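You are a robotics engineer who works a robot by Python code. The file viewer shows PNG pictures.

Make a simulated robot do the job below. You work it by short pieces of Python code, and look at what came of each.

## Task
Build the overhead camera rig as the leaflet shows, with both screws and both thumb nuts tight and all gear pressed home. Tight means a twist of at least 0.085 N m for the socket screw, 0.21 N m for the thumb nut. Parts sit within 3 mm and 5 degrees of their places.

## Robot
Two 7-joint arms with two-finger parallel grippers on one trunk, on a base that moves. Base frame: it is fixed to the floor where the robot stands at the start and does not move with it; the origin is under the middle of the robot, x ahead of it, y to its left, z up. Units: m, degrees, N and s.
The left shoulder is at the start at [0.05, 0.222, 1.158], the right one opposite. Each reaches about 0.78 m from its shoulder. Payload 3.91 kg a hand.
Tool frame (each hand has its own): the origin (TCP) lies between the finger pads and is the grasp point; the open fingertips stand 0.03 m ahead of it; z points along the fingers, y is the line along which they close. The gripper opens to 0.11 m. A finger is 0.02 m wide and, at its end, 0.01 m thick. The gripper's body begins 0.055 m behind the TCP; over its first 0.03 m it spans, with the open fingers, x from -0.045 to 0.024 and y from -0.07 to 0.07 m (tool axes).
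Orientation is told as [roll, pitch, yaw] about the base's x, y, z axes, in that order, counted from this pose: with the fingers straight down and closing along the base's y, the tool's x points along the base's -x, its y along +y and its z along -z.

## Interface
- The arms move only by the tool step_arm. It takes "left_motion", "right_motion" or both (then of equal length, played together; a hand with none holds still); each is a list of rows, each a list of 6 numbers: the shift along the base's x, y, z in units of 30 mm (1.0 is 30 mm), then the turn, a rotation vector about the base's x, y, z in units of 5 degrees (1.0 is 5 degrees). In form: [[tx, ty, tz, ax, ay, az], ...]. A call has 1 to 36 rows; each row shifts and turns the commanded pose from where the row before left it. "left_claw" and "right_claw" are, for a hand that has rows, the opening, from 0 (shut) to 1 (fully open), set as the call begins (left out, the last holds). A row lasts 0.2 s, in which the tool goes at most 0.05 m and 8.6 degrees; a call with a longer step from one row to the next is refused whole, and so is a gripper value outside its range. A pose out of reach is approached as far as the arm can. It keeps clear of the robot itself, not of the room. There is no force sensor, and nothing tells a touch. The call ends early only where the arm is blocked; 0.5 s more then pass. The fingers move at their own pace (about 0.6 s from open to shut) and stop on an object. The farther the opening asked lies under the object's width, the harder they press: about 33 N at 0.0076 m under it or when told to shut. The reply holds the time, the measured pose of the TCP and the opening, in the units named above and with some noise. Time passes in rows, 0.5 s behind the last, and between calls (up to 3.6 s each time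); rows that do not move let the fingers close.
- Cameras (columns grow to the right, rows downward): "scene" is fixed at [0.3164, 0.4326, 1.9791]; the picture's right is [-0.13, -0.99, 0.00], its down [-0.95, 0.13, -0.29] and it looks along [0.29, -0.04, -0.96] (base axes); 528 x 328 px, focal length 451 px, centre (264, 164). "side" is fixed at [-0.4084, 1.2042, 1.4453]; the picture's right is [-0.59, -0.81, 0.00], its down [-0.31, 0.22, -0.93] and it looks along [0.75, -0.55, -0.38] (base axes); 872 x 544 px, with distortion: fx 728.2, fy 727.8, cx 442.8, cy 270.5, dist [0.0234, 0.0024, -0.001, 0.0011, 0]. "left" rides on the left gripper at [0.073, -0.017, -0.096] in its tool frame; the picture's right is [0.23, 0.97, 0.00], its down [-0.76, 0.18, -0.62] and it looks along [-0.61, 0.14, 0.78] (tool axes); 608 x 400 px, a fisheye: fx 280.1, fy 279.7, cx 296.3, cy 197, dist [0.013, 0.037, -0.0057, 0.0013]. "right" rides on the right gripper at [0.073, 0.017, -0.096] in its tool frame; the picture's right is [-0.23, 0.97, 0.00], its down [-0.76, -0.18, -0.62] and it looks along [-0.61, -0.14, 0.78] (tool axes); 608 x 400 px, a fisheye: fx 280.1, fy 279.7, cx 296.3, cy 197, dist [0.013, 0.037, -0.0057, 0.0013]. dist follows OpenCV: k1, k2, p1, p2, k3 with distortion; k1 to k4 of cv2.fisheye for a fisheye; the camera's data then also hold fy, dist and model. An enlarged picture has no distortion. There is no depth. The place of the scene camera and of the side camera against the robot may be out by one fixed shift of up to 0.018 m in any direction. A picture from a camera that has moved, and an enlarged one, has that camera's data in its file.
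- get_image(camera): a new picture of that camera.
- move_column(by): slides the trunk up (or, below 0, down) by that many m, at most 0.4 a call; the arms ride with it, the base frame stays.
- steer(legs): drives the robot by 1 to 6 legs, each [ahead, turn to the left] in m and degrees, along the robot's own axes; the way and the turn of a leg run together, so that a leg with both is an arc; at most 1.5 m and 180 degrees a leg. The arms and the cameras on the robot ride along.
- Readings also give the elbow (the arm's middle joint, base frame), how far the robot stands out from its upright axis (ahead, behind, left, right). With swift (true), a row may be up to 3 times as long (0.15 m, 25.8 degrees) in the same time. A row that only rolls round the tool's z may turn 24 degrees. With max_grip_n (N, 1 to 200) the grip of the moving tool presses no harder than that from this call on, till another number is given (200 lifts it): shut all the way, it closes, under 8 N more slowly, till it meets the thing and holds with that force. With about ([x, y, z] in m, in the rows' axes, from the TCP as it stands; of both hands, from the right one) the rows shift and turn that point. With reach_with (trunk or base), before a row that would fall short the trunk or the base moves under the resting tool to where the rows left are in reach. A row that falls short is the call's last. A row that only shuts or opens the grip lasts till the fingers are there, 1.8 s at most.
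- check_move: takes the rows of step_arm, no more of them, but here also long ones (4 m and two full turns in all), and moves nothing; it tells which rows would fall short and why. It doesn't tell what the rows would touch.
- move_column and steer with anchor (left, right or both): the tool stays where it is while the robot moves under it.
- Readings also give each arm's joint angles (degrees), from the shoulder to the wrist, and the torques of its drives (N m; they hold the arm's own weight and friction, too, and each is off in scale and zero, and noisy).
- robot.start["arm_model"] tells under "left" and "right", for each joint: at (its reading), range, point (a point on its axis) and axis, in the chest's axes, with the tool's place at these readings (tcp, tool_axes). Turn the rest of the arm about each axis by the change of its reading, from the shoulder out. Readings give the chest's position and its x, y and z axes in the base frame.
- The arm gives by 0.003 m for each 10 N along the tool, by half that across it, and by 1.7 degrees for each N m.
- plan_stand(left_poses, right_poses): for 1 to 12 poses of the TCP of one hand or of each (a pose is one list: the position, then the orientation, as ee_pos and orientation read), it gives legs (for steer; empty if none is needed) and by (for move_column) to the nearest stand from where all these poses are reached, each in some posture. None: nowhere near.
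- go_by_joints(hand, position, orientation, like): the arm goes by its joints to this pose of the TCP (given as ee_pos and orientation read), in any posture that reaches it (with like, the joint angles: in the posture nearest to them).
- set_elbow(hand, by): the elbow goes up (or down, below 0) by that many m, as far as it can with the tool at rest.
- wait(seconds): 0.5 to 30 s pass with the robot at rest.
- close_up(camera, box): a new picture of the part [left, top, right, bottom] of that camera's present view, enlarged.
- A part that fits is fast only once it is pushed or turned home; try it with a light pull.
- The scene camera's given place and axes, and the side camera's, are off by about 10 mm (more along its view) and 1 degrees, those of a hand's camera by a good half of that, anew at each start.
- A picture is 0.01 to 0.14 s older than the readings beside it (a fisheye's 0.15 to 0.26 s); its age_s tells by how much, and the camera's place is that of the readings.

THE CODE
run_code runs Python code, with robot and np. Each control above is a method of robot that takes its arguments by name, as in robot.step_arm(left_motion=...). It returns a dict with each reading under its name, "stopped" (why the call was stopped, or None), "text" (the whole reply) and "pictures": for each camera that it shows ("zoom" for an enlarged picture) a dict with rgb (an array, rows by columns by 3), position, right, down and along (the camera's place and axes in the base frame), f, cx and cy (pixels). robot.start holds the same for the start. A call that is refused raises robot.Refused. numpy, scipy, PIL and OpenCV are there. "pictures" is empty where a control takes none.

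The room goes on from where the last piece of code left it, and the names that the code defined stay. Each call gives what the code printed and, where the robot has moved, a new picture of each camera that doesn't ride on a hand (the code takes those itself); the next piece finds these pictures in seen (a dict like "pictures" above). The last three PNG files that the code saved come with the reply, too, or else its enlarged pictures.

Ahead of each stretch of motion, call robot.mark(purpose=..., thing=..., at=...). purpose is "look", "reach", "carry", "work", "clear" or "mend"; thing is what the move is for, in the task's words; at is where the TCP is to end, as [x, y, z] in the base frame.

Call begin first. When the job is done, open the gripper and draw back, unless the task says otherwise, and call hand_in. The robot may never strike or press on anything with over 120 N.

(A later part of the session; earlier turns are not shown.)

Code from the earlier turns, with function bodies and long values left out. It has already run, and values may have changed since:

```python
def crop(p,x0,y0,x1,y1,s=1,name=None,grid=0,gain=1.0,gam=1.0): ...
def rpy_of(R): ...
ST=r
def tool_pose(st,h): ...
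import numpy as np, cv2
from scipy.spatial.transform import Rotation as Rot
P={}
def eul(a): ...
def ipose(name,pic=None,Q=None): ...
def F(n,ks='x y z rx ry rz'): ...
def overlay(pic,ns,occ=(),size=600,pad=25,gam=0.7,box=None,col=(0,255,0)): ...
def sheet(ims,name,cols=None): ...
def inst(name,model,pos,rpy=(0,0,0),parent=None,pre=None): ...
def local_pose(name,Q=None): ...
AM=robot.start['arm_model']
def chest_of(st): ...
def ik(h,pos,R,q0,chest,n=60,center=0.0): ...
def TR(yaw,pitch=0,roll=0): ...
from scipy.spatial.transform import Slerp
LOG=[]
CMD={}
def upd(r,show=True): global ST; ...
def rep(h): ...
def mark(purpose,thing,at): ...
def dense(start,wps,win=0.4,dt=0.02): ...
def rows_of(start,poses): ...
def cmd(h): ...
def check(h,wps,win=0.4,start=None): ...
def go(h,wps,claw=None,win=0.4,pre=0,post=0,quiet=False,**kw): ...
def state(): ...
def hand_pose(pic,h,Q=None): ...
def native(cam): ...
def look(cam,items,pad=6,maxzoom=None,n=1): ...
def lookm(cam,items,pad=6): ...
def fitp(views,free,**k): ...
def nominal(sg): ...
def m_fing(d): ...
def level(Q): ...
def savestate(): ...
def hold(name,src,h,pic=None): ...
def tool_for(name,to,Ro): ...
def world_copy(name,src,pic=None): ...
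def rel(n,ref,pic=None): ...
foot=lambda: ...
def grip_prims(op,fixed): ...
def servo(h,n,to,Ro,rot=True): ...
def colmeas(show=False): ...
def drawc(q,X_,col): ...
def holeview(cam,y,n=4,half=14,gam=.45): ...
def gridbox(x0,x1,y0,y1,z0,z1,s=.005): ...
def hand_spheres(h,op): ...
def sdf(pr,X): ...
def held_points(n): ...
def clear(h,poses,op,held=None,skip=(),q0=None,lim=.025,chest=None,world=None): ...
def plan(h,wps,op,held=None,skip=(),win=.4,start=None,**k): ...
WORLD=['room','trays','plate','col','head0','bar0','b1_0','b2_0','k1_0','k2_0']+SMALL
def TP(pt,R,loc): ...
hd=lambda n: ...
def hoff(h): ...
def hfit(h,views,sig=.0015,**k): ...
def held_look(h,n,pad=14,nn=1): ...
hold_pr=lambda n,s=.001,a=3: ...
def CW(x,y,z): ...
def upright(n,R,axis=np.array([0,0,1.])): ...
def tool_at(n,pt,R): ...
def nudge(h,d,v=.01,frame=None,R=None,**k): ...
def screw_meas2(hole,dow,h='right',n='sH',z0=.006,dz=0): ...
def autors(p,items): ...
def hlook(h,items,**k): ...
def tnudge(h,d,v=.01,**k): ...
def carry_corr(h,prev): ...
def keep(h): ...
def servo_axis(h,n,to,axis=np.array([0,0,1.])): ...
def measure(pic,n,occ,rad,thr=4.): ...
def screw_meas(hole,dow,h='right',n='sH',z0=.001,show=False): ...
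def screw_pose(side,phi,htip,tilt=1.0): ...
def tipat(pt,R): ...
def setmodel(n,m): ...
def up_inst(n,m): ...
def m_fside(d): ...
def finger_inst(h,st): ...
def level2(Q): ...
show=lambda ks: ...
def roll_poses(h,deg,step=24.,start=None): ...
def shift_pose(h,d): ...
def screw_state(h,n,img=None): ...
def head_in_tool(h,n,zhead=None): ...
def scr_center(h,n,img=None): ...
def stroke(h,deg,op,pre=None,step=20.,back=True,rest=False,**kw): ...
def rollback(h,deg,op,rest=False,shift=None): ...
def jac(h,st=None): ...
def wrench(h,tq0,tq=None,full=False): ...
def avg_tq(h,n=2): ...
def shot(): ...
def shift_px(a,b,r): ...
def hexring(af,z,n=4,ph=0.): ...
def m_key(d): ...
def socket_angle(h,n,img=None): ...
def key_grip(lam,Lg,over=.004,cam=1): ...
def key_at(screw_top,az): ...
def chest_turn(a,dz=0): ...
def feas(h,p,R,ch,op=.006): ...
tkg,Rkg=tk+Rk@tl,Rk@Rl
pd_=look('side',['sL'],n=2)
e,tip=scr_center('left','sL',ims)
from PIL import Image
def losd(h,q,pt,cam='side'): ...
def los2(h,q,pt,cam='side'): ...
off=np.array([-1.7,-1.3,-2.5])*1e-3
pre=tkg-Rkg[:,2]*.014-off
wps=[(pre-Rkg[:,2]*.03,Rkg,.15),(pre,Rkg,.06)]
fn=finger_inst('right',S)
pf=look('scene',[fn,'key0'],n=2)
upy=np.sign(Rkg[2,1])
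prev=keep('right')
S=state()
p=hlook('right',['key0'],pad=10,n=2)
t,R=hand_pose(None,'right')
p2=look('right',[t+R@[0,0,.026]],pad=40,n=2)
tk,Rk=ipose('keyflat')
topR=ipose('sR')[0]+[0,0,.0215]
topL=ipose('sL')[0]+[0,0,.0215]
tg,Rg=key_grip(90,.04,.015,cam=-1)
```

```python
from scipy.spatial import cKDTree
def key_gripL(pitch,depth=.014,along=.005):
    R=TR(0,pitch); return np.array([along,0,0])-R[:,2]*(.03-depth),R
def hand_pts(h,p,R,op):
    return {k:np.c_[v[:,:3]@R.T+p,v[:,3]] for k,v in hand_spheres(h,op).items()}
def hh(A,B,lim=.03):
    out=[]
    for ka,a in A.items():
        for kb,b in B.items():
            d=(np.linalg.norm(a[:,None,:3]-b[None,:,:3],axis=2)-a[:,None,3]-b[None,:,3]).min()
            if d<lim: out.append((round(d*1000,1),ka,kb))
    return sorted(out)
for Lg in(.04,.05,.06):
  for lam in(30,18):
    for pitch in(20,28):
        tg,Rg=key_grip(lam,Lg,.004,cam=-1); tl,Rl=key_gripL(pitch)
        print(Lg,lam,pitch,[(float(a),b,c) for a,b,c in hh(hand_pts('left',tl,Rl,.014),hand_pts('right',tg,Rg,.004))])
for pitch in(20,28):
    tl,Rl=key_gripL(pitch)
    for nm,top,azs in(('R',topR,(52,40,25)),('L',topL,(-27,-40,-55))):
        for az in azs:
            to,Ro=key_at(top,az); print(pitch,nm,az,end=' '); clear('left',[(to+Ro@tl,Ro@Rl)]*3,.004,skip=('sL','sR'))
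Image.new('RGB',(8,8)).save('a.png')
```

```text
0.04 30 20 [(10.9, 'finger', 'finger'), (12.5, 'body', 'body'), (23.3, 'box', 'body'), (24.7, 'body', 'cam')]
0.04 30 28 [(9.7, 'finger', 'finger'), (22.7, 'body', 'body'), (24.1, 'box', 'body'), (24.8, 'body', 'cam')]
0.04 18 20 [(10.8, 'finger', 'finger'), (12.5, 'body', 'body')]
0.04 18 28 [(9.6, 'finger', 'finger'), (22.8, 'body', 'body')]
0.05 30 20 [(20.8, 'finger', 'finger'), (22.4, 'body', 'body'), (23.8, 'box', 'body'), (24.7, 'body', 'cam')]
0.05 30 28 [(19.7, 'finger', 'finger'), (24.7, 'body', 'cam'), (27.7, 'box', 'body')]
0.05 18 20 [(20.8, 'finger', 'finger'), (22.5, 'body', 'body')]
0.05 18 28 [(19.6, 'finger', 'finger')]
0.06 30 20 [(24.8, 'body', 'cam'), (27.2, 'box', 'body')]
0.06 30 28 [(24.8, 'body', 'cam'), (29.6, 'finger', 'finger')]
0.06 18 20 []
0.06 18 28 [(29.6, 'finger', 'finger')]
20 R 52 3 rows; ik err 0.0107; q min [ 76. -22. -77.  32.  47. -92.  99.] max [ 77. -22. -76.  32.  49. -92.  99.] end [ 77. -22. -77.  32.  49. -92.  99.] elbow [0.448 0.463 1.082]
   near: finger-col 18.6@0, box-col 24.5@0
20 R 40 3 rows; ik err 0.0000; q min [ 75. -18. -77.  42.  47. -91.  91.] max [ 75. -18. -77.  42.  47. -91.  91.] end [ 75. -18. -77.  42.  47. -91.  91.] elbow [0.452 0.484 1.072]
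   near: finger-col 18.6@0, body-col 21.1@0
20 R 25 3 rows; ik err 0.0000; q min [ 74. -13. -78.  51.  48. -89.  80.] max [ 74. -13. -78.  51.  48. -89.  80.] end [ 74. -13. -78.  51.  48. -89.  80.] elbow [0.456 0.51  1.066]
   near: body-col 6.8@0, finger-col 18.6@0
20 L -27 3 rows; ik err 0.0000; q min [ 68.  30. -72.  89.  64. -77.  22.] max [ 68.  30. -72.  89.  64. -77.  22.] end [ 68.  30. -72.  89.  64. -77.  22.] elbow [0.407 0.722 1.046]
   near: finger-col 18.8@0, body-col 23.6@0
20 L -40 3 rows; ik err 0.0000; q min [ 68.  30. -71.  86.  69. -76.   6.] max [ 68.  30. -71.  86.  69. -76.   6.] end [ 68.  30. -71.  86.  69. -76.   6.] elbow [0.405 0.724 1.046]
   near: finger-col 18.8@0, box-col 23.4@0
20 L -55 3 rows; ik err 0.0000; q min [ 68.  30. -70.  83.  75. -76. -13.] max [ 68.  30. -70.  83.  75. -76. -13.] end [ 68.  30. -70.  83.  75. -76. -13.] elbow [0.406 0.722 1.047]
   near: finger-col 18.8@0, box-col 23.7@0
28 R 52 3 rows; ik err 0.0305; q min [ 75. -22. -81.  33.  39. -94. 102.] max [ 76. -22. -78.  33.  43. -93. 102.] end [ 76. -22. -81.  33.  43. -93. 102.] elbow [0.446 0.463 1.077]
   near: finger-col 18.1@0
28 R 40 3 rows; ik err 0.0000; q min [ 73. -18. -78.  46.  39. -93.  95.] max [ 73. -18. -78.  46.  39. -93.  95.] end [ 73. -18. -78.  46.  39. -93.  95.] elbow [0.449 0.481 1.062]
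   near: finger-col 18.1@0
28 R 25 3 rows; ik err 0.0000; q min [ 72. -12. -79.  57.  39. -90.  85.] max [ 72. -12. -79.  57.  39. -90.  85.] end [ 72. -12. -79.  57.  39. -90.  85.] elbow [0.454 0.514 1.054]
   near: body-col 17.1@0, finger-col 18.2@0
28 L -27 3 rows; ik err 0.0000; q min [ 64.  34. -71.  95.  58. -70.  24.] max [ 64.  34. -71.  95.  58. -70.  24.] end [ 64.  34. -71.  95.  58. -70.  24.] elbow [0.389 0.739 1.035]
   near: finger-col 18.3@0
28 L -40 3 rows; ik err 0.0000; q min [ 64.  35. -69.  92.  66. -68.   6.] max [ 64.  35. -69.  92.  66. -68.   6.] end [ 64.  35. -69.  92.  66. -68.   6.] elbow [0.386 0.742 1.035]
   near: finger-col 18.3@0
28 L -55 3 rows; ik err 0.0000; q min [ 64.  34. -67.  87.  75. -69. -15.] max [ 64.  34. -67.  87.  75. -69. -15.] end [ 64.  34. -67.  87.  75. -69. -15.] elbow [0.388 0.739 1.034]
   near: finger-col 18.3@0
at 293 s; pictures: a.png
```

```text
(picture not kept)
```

```python
tg,Rg=key_grip(18,.034,.004,cam=-1); tk0,Rk0=ipose('key0')
tkg2=tk0+Rk0@[.034,0,0]-(Rk@Rg)[:,2]*.026; Rkg2=Rk@Rg
off=np.array([-0.92,-2.0,-2.3])*1e-3
tc,Rc=cmd('right')
wps=[(tc-Rc[:,2]*.006,Rc,.03),(tkg2-off-Rkg2[:,2]*.003,Rkg2,.04,25),(tkg2-off-Rkg2[:,2]*.0005,Rkg2,.01)]
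print(np.round(rpy_of(Rkg2),1),tkg2); plan('right',wps,.0086)
mark('reach','hex key',tkg2)
go('right',wps,post=1)
S=state(); p=hlook('right',['key0'],pad=10,n=2)
hfit('right',[(p,['key0'])],rads=(-8,2,1.5))
t,R=hand_pose(None,'right'); print('key grip point in tool',np.round((tk0+Rk0@[.034,0,0]-t)@R*1000,2))
p2=look('right',[t+R@[0,0,.026]],pad=40,n=2)
sheet([overlay(p,['key0'],size=700),crop(p2,0,0,p2['rgb'].shape[1],p2['rgb'].shape[0],1,gam=.6)['rgb']],'a.png')
```

```text
[-18.    0.   96.4] [0.8732 0.0803 0.857 ]
7 rows; ik err 0.0193; q min [  77.   12.  -86.    3.   79.  -63. -101.] max [ 80.  30. -82.  39.  88. -50. -78.] end [ 79.  17. -85.  13.  87. -63. -94.] elbow [0.514 0.086 1.086]
   near: finger-trays 2.8@0, finger-room 8.6@0
t=294.4 right [0.8673, 0.0828, 0.8598] [-21.6, -0.1, 96.4] op=0.0085 q=[78.3, 15.4, -75.5, 9.7, 79.4, -59.4, -97.0] tq=[15.83, 1.51, 1.35, 1.04, 0.17, 0.22, -0.04] chest=[0.1481, 0.3356, 1.1428]
   meas-cmd mm [-6.69  0.54  0.05] deg [ 0.5  -3.57 -0.  ]
h171right.x=0.27(0.26) h171right.y=-1.25(0.19) h171right.z=0.28(0.47) h171right.rx=0.03(0.10) h171right.ry=-0.00(0.10) h171right.rz=-0.02(0.09)
   right/key0 n=58/65 mad=0.56
hand-cmd [-5.44  0.14  0.4 ]
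key grip point in tool [ 2.69 -1.31 30.52]
at 294 s; pictures: scene, side, a.png
```

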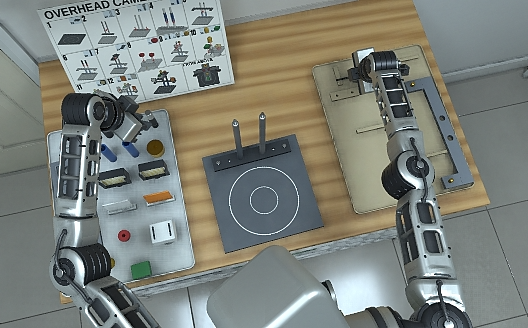

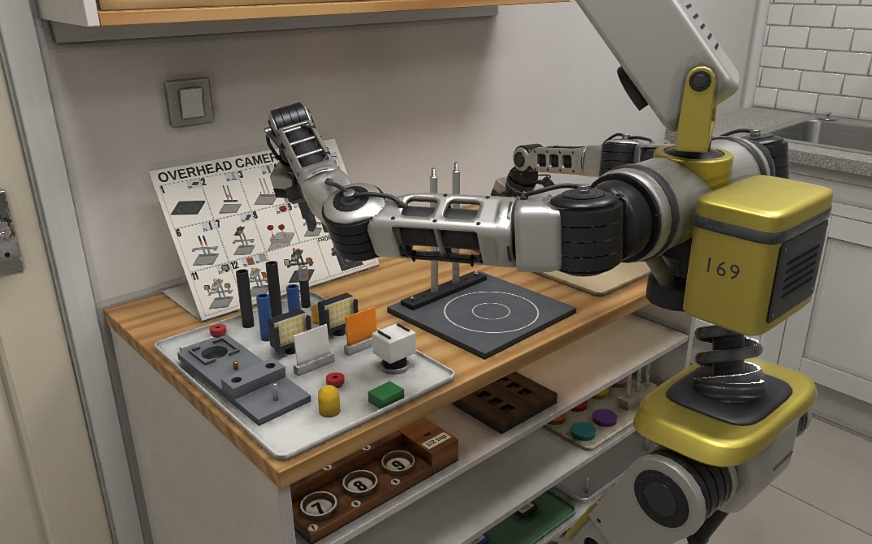

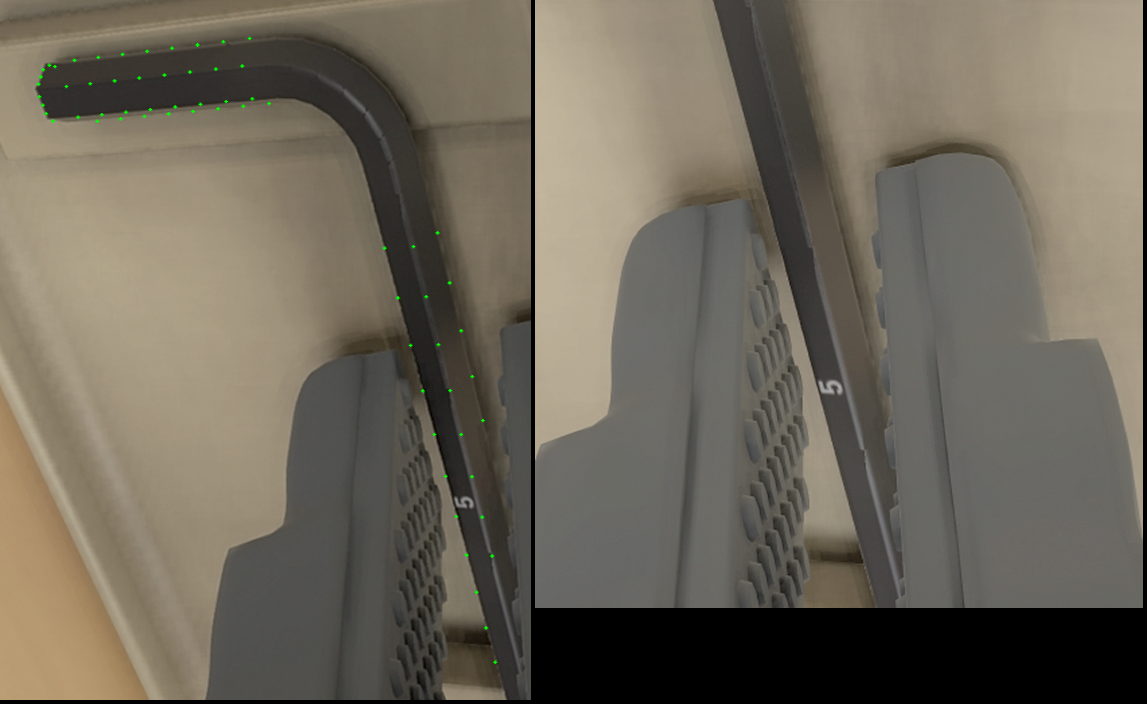

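```python
print(ST['text'][:1500])
print(LOG[-2]['text'][:400])
CMD['right']=tool_pose(ST,'right')
t,R=hand_pose(None,'right'); d0=t-CMD['right'][0]
for lam in(24,26,28):
    tg,Rg=key_grip(lam,.036,.0035,cam=-1); Rn=Rk@Rg; tn=tk0+Rk0@[.036,0,0]-Rn[:,2]*.0265
    print(lam); check('right',[(tn-d0,Rn,.02,15)])
Image.new('RGB',(8,8)).save('a.png')
```

```text
t: 294.4
left_ee_pos: [0.73, 0.6484, 1.0311]
left_orientation: [-0.1, -21.8, -49.8]
left_opening: 0.0187
left_joint angles: [84.4, 33.7, -62.0, 56.1, 84.8, -90.2, -35.9]
left_joint torques: [15.74, 0.2, 4.4, 1.66, 0.28, 0.25, -0.06]
left_elbow: [0.4086, 0.7406, 1.1231]
right_ee_pos: [0.8673, 0.0828, 0.8598]
right_orientation: [-21.6, -0.1, 96.4]
right_opening: 0.0085
right_joint angles: [78.3, 15.4, -75.5, 9.7, 79.4, -59.4, -97.0]
right_joint torques: [15.83, 1.51, 1.35, 1.04, 0.17, 0.22, -0.04]
right_elbow: [0.5166, 0.0939, 1.086]
right hand out of reach, approached as far as the arm can: row 5 (row 5: the arm is stretched; short by 0.003 m and 3.0 degrees)
right joints allow a turn about the tool's z of: [270.0, -80.0]
trunk travel left (down, up): [-0.381, 0.101]
robot x, y, heading: [0.1507, 0.3324, 6.2]
stands out: [0.718, 0.293, 0.441, 0.433]
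chest position: [0.1481, 0.3356, 1.1428]
chest axes: [[0.9935, 0.1138, -0.0001], [-0.1138, 0.9935, -0.0001], [0.0001, 0.0001, 1.0]]
t: 292.8
left_ee_pos: [0.7303, 0.6489, 1.0314]
left_orientation: [-0.1, -21.9, -49.8]
left_opening: 0.0187
left_joint angles: [84.7, 33.6, -61.9, 55.9, 84.9, -90.4, -35.9]
left_joint torques: [15.26, 0.0, 4.5, 1.69, 0.28, 0.3, -0.05]
left_elbow: [0.4107, 0.7429, 1.1234]
right_ee_pos: [0.8654, 0.0867, 0.8579]
right_orientation: [-30.1, 0.1, 96.6]
right_opening: 0.0086
right_joint angles: [76.3, 30.
24
3 rows; every row is in reach
    0 [ 77.  19. -76.  17.  79. -59. -93.] err 0.0000 elbow [0.512 0.075 1.084]
    1 [ 76.  21. -77.  21.  78. -58. -91.] err 0.0000 elbow [0.509 0.064 1.08 ]
    2 [ 76.  22. -77.  22.  78. -57. -90.] err 0.0000 elbow [0.508 0.06  1.079]
26
4 rows; every row is in reach
    0 [ 77.  19. -76.  17.  78. -59. -93.] err 0.0000 elbow [0.512 0.073 1.084]
    1 [ 76.  23. -77.  24.  77. -58. -89.] err 0.0000 elbow [0.507 0.056 1.079]
    2 [ 75.  25. -77.  28.  76. -56. -86.] err 0.0000 elbow [0.504 0.045 1.076]
    3 [ 75.  25. -78.  30.  76. -55. -85.] err 0.0000 elbow [0.503 0.041 1.075]
28
5 rows; every row is in reach
    0 [ 77.  19. -76.  18.  78. -59. -92.] err 0.0000 elbow [0.512 0.073 1.084]
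    1 [ 76.  23. -77.  24.  77. -58. -89.] err 0.0000 elbow [0.507 0.056 1.08 ]
    2 [ 75.  26. -78.  31.  76. -55. -85.] err 0.0000 elbow [0.502 0.039 1.075]
    3 [ 74.  28. -78.  34.  75. -54. -83.] err 0.0000 elbow [0.499 0.031 1.073]
    4 [ 74.  28. -78.  35.  75. -53. -82.] err 0.0000 elbow [0.498 0.028 1.072]
at 294 s; pictures: scene, side, a.png
```

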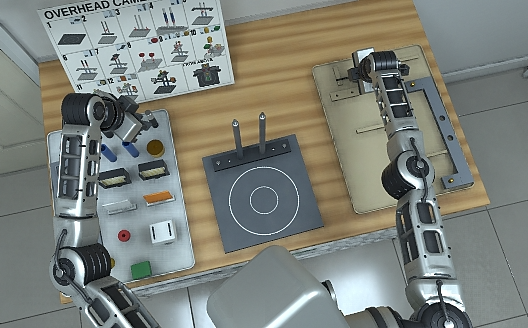

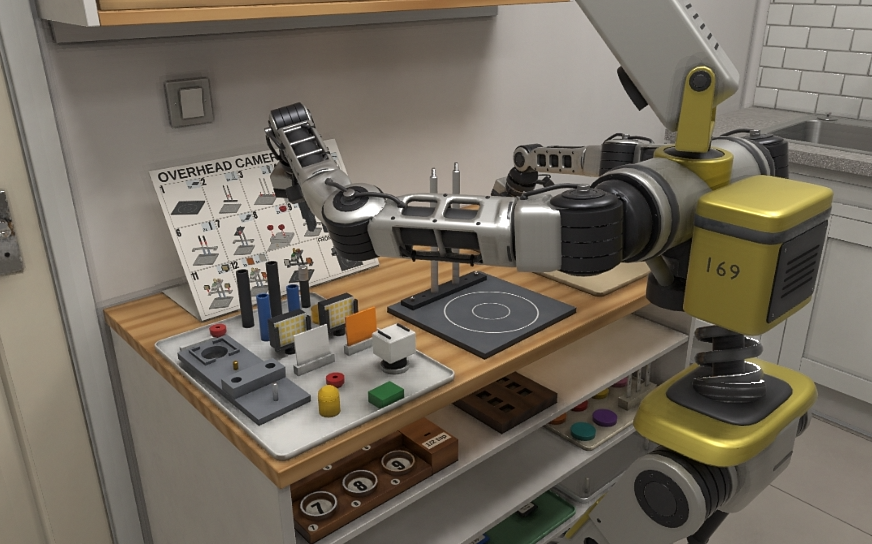

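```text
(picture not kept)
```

```python
def play(paths,claws={},quiet=False,nocheck=False,**kw):
    n=max(len(v) for v in paths.values()); paths={h:v+[v[-1]]*(n-len(v)) for h,v in paths.items()}
    for i in range(0,n,36):
        a=dict(kw); mo={h+'_motion':rows_of(cmd(h),v[i:i+36]) for h,v in paths.items()}; a.update(mo)
        if not nocheck:
            tx=robot.check_move(**mo)['text']
            if tx.count('every row is in reach')<1 or 'short' in tx: raise RuntimeError('check_move: '+tx)
        for h,v in paths.items():
            if claws.get(h) is not None and i==0: a[h+'_claw']=float(np.clip(claws[h]/.11,0,1))
        r=robot.step_arm(**a); upd(r)
        for h,v in paths.items(): CMD[h]=v[i:i+36][-1]
        odd=[l for l in r['text'].split('\n') if 'reach' in l or 'short' in l or 'blocked' in l or 'stopped' in l]
        if r.get('stopped') or odd:
            print('!!',r.get('stopped'),odd)
            for h in paths: CMD[h]=tool_pose(ST,h)
            raise RuntimeError('move ended short')
    if not quiet:
        for h in paths: rep(h)
    return r
for row in([0,0,0,0,0,0],[.1,0,0,0,0,0],[.2,0,0,0,0,0],[0,0,0,0,.2,0],[0,0,0,0,.6,0],[0,0,0,0,1.,0],[0,0,0,0,2.,0],[1,0,0,0,0,0]):
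    print(row,robot.check_move(right_motion=[row])['text'][:200])
Image.new('RGB',(8,8)).save('a.png')
```

```text
[0, 0, 0, 0, 0, 0] every row is in reach
[0.1, 0, 0, 0, 0, 0] right hand would fall short: row 1 (row 1: the arm is stretched; short by 0.004 m and 0.0 degrees; the last pose is in reach with the trunk moved by -0.05 m; with reach_with the robot looks for a plac
[0.2, 0, 0, 0, 0, 0] right hand would fall short: row 1 (row 1: the arm is stretched; short by 0.007 m and 0.0 degrees; the last pose is in reach with the trunk moved by -0.05 m; with reach_with the robot looks for a plac
[0, 0, 0, 0, 0.2, 0] every row is in reach
[0, 0, 0, 0, 0.6, 0] right hand would fall short: row 1 (row 1: the arm is stretched; short by 0.001 m and 3.0 degrees; the last pose is in reach with the trunk moved by -0.1 m; with reach_with the robot looks for a place
[0, 0, 0, 0, 1.0, 0] right hand would fall short: row 1 (row 1: the arm is stretched; short by 0.001 m and 5.0 degrees; no clear posture reaches the last pose from here; it does with the base 0.1 m ahead and 0.0 to the le
[0, 0, 0, 0, 2.0, 0] right hand would fall short: row 1 (row 1: the arm is stretched; short by 0.001 m and 10.0 degrees; no clear posture reaches the last pose from here; it does with the base 0.1 m ahead and 0.0 to the l
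[1, 0, 0, 0, 0, 0] right hand would fall short: row 1 (row 1: the arm is stretched; short by 0.031 m and 0.0 degrees; no clear posture reaches the last pose from here; it does with the base 0.1 m ahead and 0.0 to the le
at 294 s; pictures: scene, side, a.png
```

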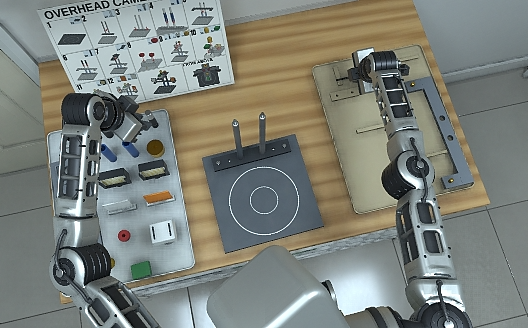

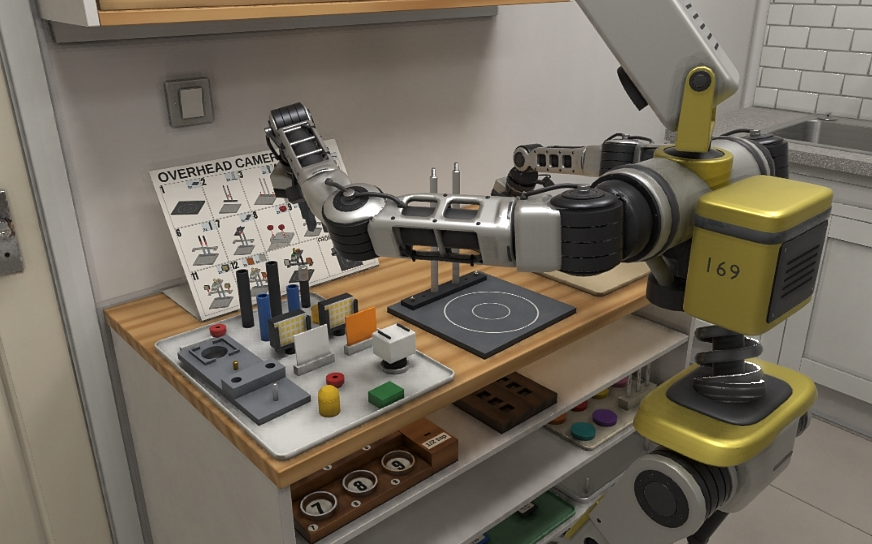

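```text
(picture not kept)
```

```python
tg,Rg=key_grip(25,.036,.0035,cam=-1); Rn=Rk@Rg; tn=tk0+Rk0@[.036,0,0]-Rn[:,2]*.0265
go('right',[(tn-d0,Rn,.02,15)],post=1)
S=state(); p=hlook('right',['key0'],pad=10,n=2)
hfit('right',[(p,['key0'])],rads=(-8,2,1.5))
t,R=hand_pose(None,'right'); print('key grip point in tool',np.round((tk0+Rk0@[.036,0,0]-t)@R*1000,2))
p2=look('right',[t+R@[0,0,.026]],pad=40,n=2)
sheet([overlay(p,['key0'],size=700),crop(p2,0,0,p2['rgb'].shape[1],p2['rgb'].shape[0],1,gam=.6)['rgb']],'a.png')
```

```text
t=295.5 right [0.8705, 0.0834, 0.8568] [-24.9, 0.4, 96.5] op=0.0085 q=[75.2, 22.6, -74.3, 24.8, 74.2, -56.8, -88.3] tq=[15.24, 1.04, 2.01, 1.33, 0.03, 0.41, 0.04] chest=[0.1472, 0.3359, 1.1423]
   meas-cmd mm [1.9  1.08 0.87] deg [-0.41  0.05  0.1 ]
h172right.x=0.67(0.30) h172right.y=-1.15(0.22) h172right.z=-1.64(0.50) h172right.rx=0.01(0.10) h172right.ry=0.01(0.10) h172right.rz=0.00(0.09)
   right/key0 n=40/47 mad=0.32
hand-cmd [2.53 0.13 0.  ]
key grip point in tool [ 0.27  1.01 25.63]
at 296 s; pictures: scene, side, a.png
```

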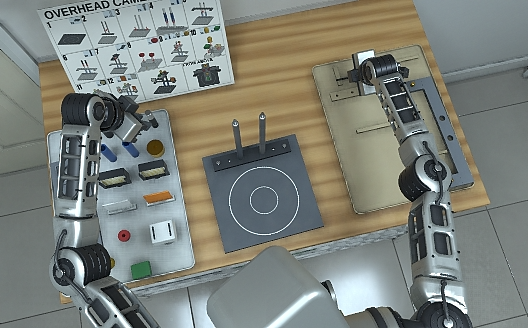

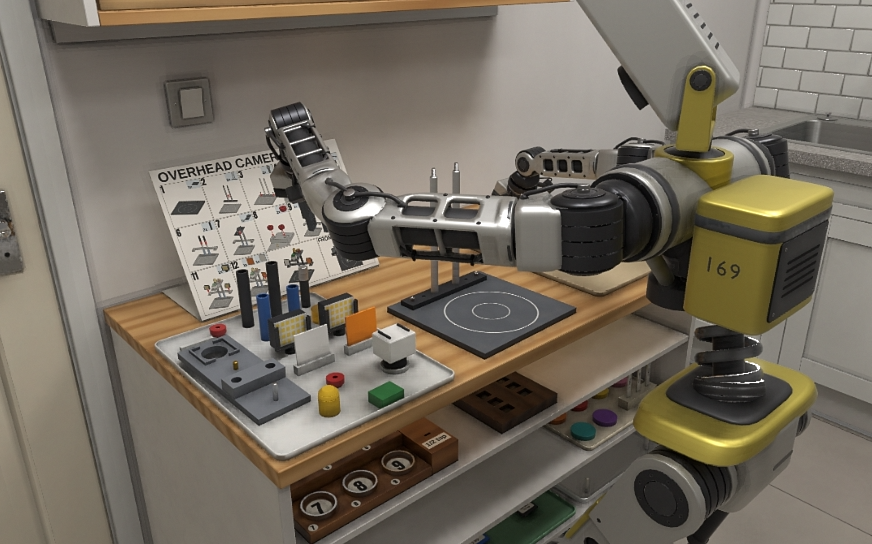

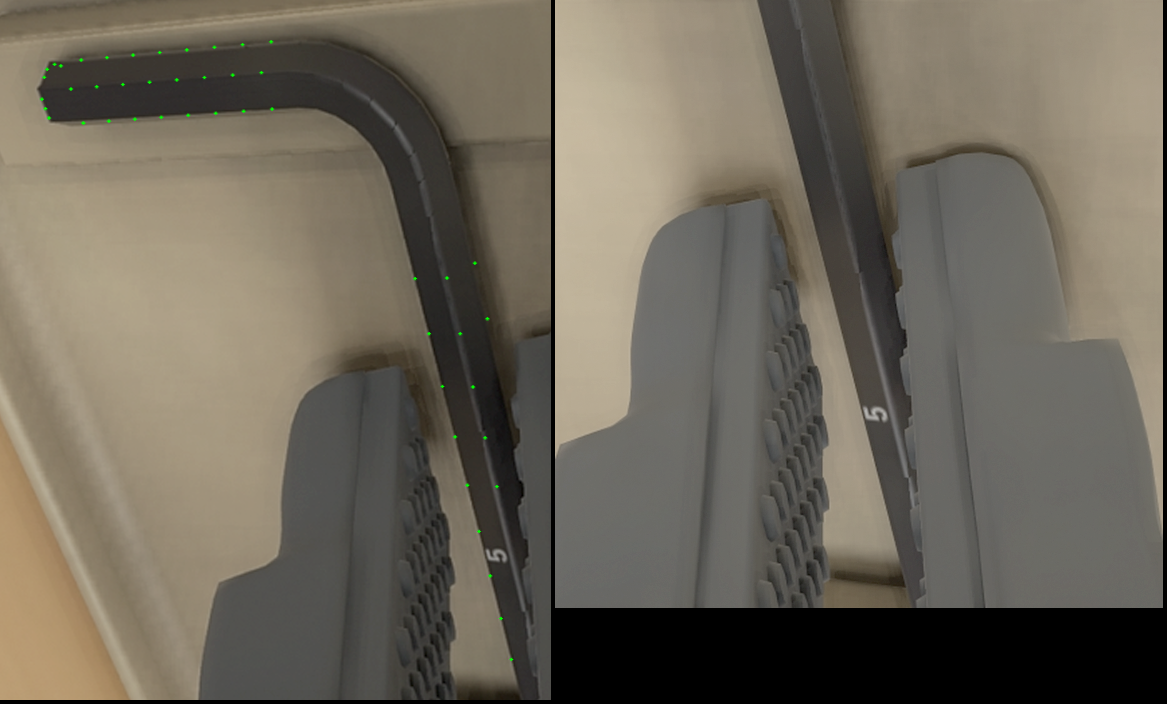

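```python
KEYPICK=(hand_pose(None,'right'),tool_pose(ST,'right'))
hold('keyR','key0','right'); P['keyR.y']-=.001
go('right',[],claw=0.,pre=2,quiet=True); print(ST['right_opening'])
tc,Rc=cmd('right'); mark('carry','hex key',tc+[-.012,0,.03])
go('right',[(tc+[-.004,0,.012],Rc,.06),(tc+[-.012,0,.03],Rc,.1)],post=1)
S=state(); p=hlook('right',['keyR'],pad=14,n=2); ps=look('scene',['keyR'],n=2)
fitp([(p,['keyR'])],F('keyR'),rads=(-8,3,2),prior=hold_pr('keyR',.001,4))
print(np.round(local_pose('keyR')[0]*1000,2),np.round(local_pose('keyR')[1],3))
sheet([overlay(p,['keyR'],size=700),overlay(ps,['keyR'],size=500)],'a.png')
```

```text
0.0045
t=297.7 right [0.8582, 0.0823, 0.8852] [-25.0, -0.2, 96.4] op=0.0045 q=[76.0, 30.5, -74.7, 40.1, 72.1, -61.3, -80.2] tq=[15.98, 1.01, 3.62, 1.31, -0.07, 0.32, 0.01] chest=[0.1469, 0.3364, 1.1423]
   meas-cmd mm [ 1.6  -0.02 -0.73] deg [ 0.2   0.02 -0.  ]
keyR.x=36.22(0.32) keyR.y=0.38(0.34) keyR.z=26.26(0.89) keyR.rx=-2.50(1.03) keyR.ry=0.75(1.16) keyR.rz=0.50(0.83)
   right/keyR n=32/39 mad=0.16
[36.22  0.38 26.26] [[-1.    -0.007 -0.013]
 [-0.015  0.438  0.899]
 [-0.     0.899 -0.438]]
at 298 s; pictures: scene, side, a.png
```

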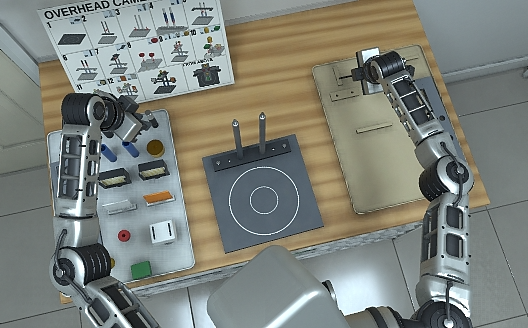

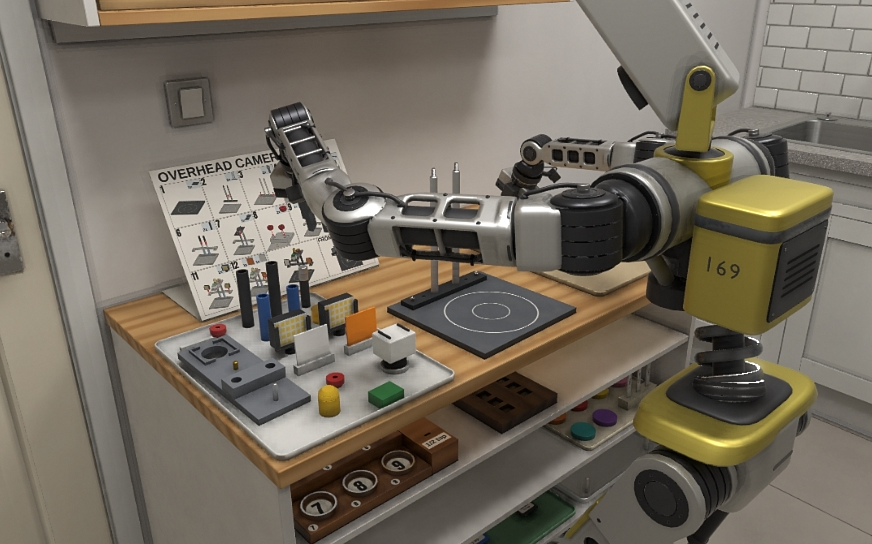

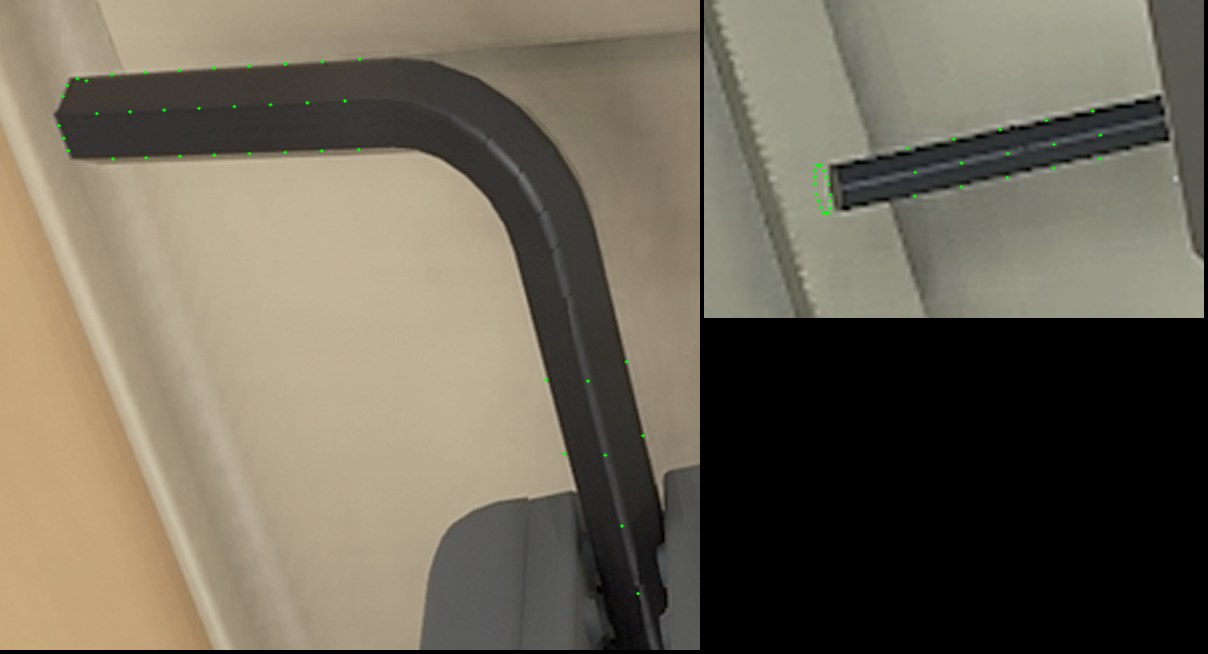

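```python
def key_gripL(pitch,Lg,zc=.016):
    R=TR(180,pitch); return np.array([Lg,0,0])-R[:,2]*zc,R
tlk,Rlk=key_gripL(55,.070)
tR_,RR_=local_pose('keyR'); Rg=RR_.T; tg=-RR_.T@tR_
print([(float(a),b,c) for a,b,c in hh(hand_pts('left',tlk,Rlk,.016),hand_pts('right',tg,Rg,.0045))])
for nm,top,azs in(('R',topR,(172,160,140)),('L',topL,(153,140,120))):
    for az in azs:
        to,Ro=key_at(top,az); print(nm,az,end=' '); clear('left',[(to+Ro@tlk,Ro@Rlk)]*4,.004,skip=('sL','sR'),q0=[50,30,-50,100,40,-50,0])
def marg(h,q): rg=np.array(AM[h]['range']); return np.minimum(q-rg[:,0],rg[:,1]-q).min()
for pos_ in([.66,.22,.97],[.70,.22,.97],[.64,.26,.97]):
  for az in(120,140,160):
    for roll in(-35,-55):
        Ro=eul((0,0,az))@eul((roll,0,0)); to=np.array(pos_)
        ql,e1,_,_=ik('left',to+Ro@tlk,Ro@Rlk,[50,30,-50,100,40,-50,0],chest_of(ST),center=.05); qr,e2,_,_=ik('right',to+Ro@tg,Ro@Rg,ST['right_joint angles'],chest_of(ST),center=.05)
        print(pos_,az,roll,np.round(ql),round(marg('left',ql)),np.round(qr),round(marg('right',qr)),round(e1+e2,3))
Image.new('RGB',(8,8)).save('a.png')
```

```text
[(6.6, 'finger', 'finger')]
R 172 4 rows; ik err 0.0000; q min [ 27.   2. -57. 104. -15. -78.  46.] max [ 27.   2. -57. 104. -15. -78.  46.] end [ 27.   2. -57. 104. -15. -78.  46.] elbow [0.318 0.571 0.883]
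   near: 
R 160 4 rows; ik err 0.0000; q min [ 29.  10. -55. 108.  -0. -70.  37.] max [ 29.  10. -55. 108.  -0. -70.  37.] end [ 29.  10. -55. 108.  -0. -70.  37.] elbow [0.32  0.617 0.89 ]
   near: 
R 140 4 rows; ik err 0.0000; q min [ 36.  22. -54. 106.  30. -54.  16.] max [ 36.  22. -54. 106.  30. -54.  16.] end [ 36.  22. -54. 106.  30. -54.  16.] elbow [0.334 0.681 0.922]
   near: finger-col 21.0@0
L 153 4 rows; ik err 0.0000; q min [ 23.  48. -41. 121.  33. -48.  23.] max [ 23.  48. -41. 121.  33. -48.  23.] end [ 23.  48. -41. 121.  33. -48.  23.] elbow [0.24  0.785 0.956]
   near: cam-camera0 16.3@0
L 140 4 rows; ik err 0.0000; q min [ 30.  54. -46. 113.  61. -38.  -4.] max [ 30.  54. -46. 113.  61. -38.  -4.] end [ 30.  54. -46. 113.  61. -38.  -4.] elbow [0.249 0.807 0.99 ]
   near: cam-camera0 -28.3@0, body-orange0 5.1@0
L 120 4 rows; ik err 0.0000; q min [ 40.  51. -48.  94. 101. -49. -50.] max [ 40.  51. -48.  94. 101. -49. -50.] end [ 40.  51. -48.  94. 101. -49. -50.] elbow [0.281 0.8   0.999]
   near: cam-camera0 0.4@0, body-orange0 6.9@0, body-lR0 12.0@0, finger-orange0 20.0@0, cam-orange0 22.4@0
[0.66, 0.22, 0.97] 120 -35 [ 52.  15. -66. 112.  21. -62.  -1.] 32 [  96.   12.  -99.   53.  108. -114.  -73.] 1 0.004
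[0.66, 0.22, 0.97] 120 -55 [ 48.  14. -70. 113.   0. -61.  -8.] 31 [  89.   27.  -81.   80.   92. -106.  -61.] 9 0.0
[0.66, 0.22, 0.97] 140 -35 [ 48.   2. -71. 111.  -2. -85.  16.] 25 [  98.   14. -101.   64.  103. -114.  -86.] 1 0.001
[0.66, 0.22, 0.97] 140 -55 [ 46.   0. -76. 109. -18. -87.   4.] 23 [  90.   29.  -83.   85.   92. -106.  -78.] 9 0.0
[0.66, 0.22, 0.97] 160 -35 [  47.  -13.  -74.   99.  -17. -102.   26.] 10 [  98.   18. -100.   76.   96. -114.  -98.] 1 0.0
[0.66, 0.22, 0.97] 160 -55 [  47.  -16.  -80.   92.  -28. -105.   14.] 7 [  91.   32.  -84.   90.   90. -105.  -96.] 10 0.0
[0.7, 0.22, 0.97] 120 -35 [ 55.  14. -65. 103.  25. -56.  -5.] 37 [  93.    0.  -98.   25.   99. -114.  -90.] 1 0.016
[0.7, 0.22, 0.97] 120 -55 [ 51.  13. -69. 105.   4. -55.  -9.] 36 [  90.   22.  -80.   66.   89. -107.  -70.] 8 0.0
[0.7, 0.22, 0.97] 140 -35 [ 52.   2. -69. 103.   1. -78.  15.] 25 [  96.    7. -102.   45.   99. -114.  -98.] 1 0.005
[0.7, 0.22, 0.97] 140 -55 [ 49.   0. -74. 102. -15. -80.   5.] 23 [  90.   24.  -83.   72.   89. -106.  -86.] 9 0.0
[0.7, 0.22, 0.97] 160 -35 [ 50. -13. -72.  92. -14. -96.  26.] 10 [  97.   13. -100.   61.   92. -114. -108.] 1 0.0
[0.7, 0.22, 0.97] 160 -55 [ 50. -16. -78.  86. -24. -99.  15.] 7 [  91.   27.  -84.   78.   88. -105. -104.] 10 0.0
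[0.64, 0.26, 0.97] 120 -35 [ 49.  23. -64. 120.  22. -62.  -2.] 24 [  95.    9.  -97.   54.  109. -114.  -67.] 1 0.003
[0.64, 0.26, 0.97] 120 -55 [ 44.  22. -68. 122.   1. -61.  -9.] 22 [  89.   23.  -81.   81.   93. -106.  -55.] 9 0.0
[0.64, 0.26, 0.97] 140 -35 [ 46.  10. -69. 121.  -2. -87.  15.] 23 [  97.   10. -100.   64.  105. -114.  -80.] 1 0.001
[0.64, 0.26, 0.97] 140 -55 [ 43.   7. -75. 119. -19. -88.   2.] 25 [  90.   24.  -83.   86.   93. -106.  -72.] 9 0.0
[0.64, 0.26, 0.97] 160 -35 [  44.   -6.  -74.  110.  -19. -106.   23.] 9 [  98.   12.  -99.   75.   99. -114.  -93.] 1 0.0
[0.64, 0.26, 0.97] 160 -55 [  44.   -9.  -80.  104.  -31. -109.   10.] 6 [  92.   26.  -84.   91.   92. -105.  -89.] 10 0.0
at 298 s; pictures: a.png
```

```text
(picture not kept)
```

```python
def key_pose(n,top,az,h):
    """tool pose that puts the tip of held key n at h over top"""
    return tool_for(n,np.array(top)+[0,0,P['key:S']+h],eul((0,0,az)))
tc,Rc=cmd('right'); d0=hoff('right'); print(d0)
th,Rh=key_pose('keyR',topR,-8,.010)
Rm=Slerp([0,1],Rot.from_matrix([Rc,Rh]))([.45]).as_matrix()[0]
wps=[(np.array([.77,.15,.96]),Rm,.2,55),(th+[0,-.025,.03],Rh,.2,55),(th,Rh,.06)]
plan('right',wps,.0045,held='keyR'); check('right',wps)
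for az in(-20,-35):
    clear('right',[key_pose('keyR',topR,az,-.003)]*3,.0045,held='keyR',q0=[47,29,-39,67,99,-65,23])
print(np.round(rpy_of(Rh),1),th)
Image.new('RGB',(8,8)).save('a.png')
```

```text
[ 0.0018  0.0001 -0.0004]
17 rows; ik err 0.0000; q min [ 51.  31. -74.  41.  73. -86. -78.] max [ 78.  38. -50.  70. 115. -58.  19.] end [ 51.  35. -51.  68. 114. -58.  18.] elbow [ 0.444 -0.01   0.993]
   near: held-sR 10.0@16, held-col 15.6@16
17 rows; every row is in reach
    0 [ 76.  31. -74.  41.  73. -63. -78.] err 0.0000 elbow [0.495 0.016 1.085]
    3 [ 78.  33. -69.  46.  83. -80. -55.] err 0.0000 elbow [0.493 0.006 1.097]
    6 [ 75.  36. -61.  53.  96. -86. -27.] err 0.0000 elbow [ 0.484 -0.01   1.087]
    9 [ 65.  37. -54.  59. 108. -78.  -2.] err 0.0000 elbow [ 0.469 -0.017  1.048]
    12 [ 53.  38. -50.  70. 115. -61.  19.] err 0.0000 elbow [ 0.443 -0.026  1.007]
    15 [ 51.  35. -51.  68. 115. -58.  18.] err 0.0000 elbow [ 0.444 -0.012  0.994]
    16 [ 51.  35. -51.  68. 114. -58.  18.] err 0.0000 elbow [ 0.444 -0.01   0.993]
3 rows; ik err 0.0000; q min [ 38.  34. -37.  80.  95. -51.  33.] max [ 38.  34. -37.  80.  95. -51.  33.] end [ 38.  34. -37.  80.  95. -51.  33.] elbow [ 0.407 -0.014  0.952]
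   near: held-sR -1.6@0, held-col 2.6@0, held-plate 13.0@0, finger-col 22.1@0
3 rows; ik err 0.0000; q min [ 33.  39. -40.  94.  73. -36.  63.] max [ 33.  39. -40.  94.  73. -36.  63.] end [ 33.  39. -40.  94.  73. -36.  63.] elbow [ 0.383 -0.04   0.95 ]
   near: held-sR -1.6@0, held-col 2.6@0, held-plate 13.0@0, finger-col 22.4@0
[64.  -0.8 -7.6] [0.7283 0.2837 0.9004]
at 298 s; pictures: scene, side, a.png
```

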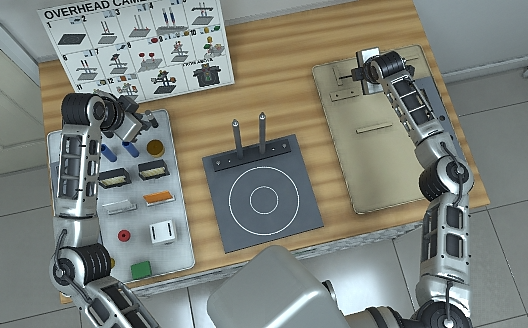

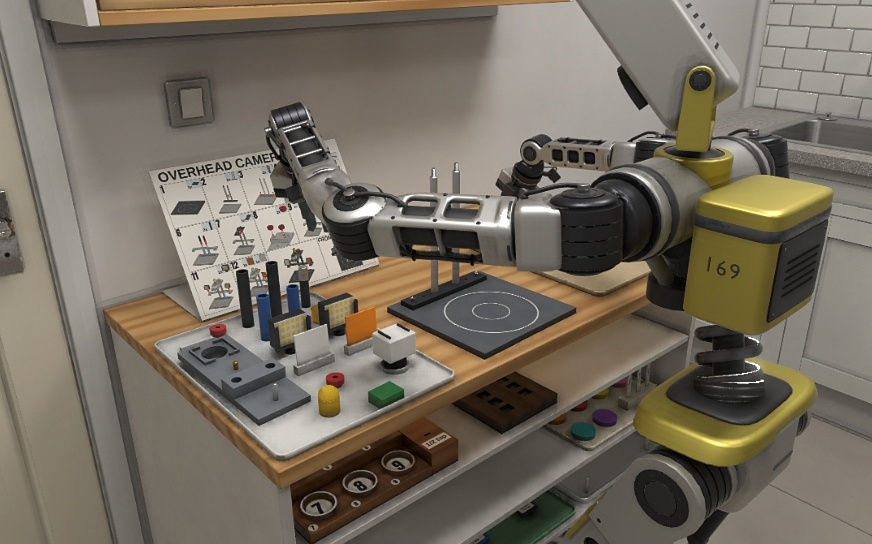

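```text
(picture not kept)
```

```python
mark('carry','hex key',th)
wps=[(w[0]-d0,)+tuple(w[1:]) for w in wps]
go('right',wps,post=1)
S=state(); inst('sRh','shead',(0,0,0),parent='sR')
p=hlook('right',['keyR','sRh'],pad=14,n=2); tip=lambda n:ipose(n)[0]-ipose(n)[1][:,2]*P['key:S']
pd_=look('side',[tip('keyR'),ipose('keyR')[0],topR,ipose('keyR')[0]+ipose('keyR')[1][:,0]*.09],n=2); ps=look('scene',['keyR','sR'],n=2)
print(np.round(tip('keyR')-topR,4))
sheet([overlay(p,['keyR','sRh'],size=600),overlay(pd_,['keyR','sRh'],size=500),overlay(ps,['keyR','sRh'],size=500)],'a.png')
```

```text
Traceback (most recent call last):
  File "code131", line 3, in <module>
    go('right',wps,post=1)
    ~~^^^^^^^^^^^^^^^^^^^^
  File "code126", line 10, in play
    r=robot.step_arm(**a); upd(r)
Refused: row 3 steps farther than a row can; nothing moved
at 298 s; pictures: scene, side
```

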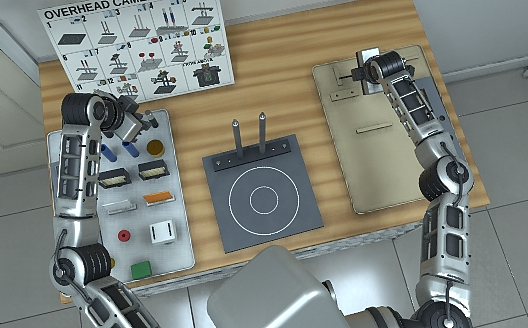

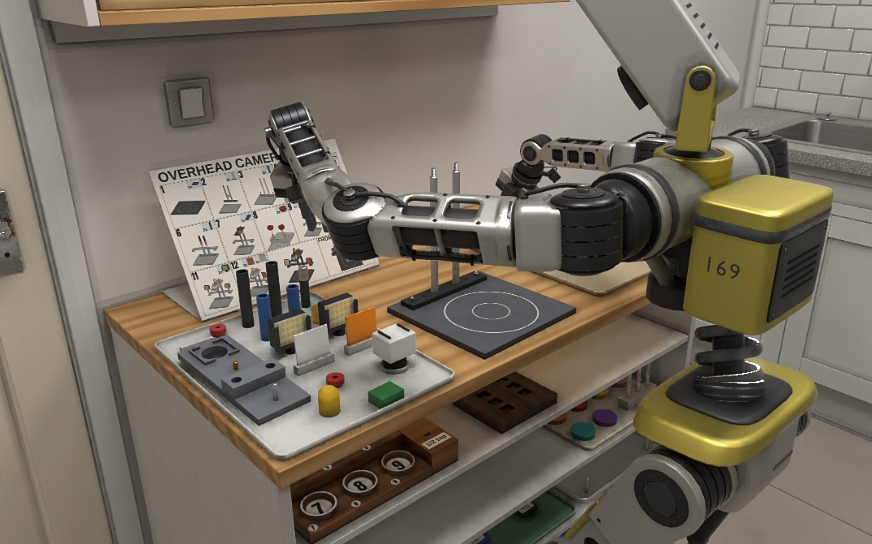

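```python
_dense=dense
def dense(start,wps,win=0.4,dt=0.02):
    return _dense(start,[(w[0],w[1],min(w[2] if len(w)>2 else .2,.24),min(w[3] if len(w)>3 else 40.,41.5)) for w in wps],win,dt)
go('right',wps,post=1)
S=state(); inst('sRh','shead',(0,0,0),parent='sR')
p=hlook('right',['keyR','sRh'],pad=14,n=2); tip=lambda n:ipose(n)[0]-ipose(n)[1][:,2]*P['key:S']
pd_=look('side',[tip('keyR'),ipose('keyR')[0],topR,ipose('keyR')[0]+ipose('keyR')[1][:,0]*.09],n=2); ps=look('scene',['keyR','sR'],n=2)
print(np.round(tip('keyR')-topR,4))
sheet([overlay(p,['keyR','sRh'],size=600),overlay(pd_,['keyR','sRh'],size=500),overlay(ps,['keyR','sRh'],size=500)],'a.png')
```

```text
t=302.3 right [0.7284, 0.2828, 0.9021] [64.1, -0.8, -7.7] op=0.0045 q=[52.5, 35.9, -54.0, 69.0, 117.0, -55.8, 17.5] tq=[13.23, 2.16, 5.36, 2.67, 0.74, 0.16, 0.03] chest=[0.1486, 0.3373, 1.142]
   meas-cmd mm [ 1.97 -0.82  1.21] deg [ 0.1  -0.05 -0.08]
[ 0.     -0.0003  0.0113]
at 302 s; pictures: scene, side, a.png
```

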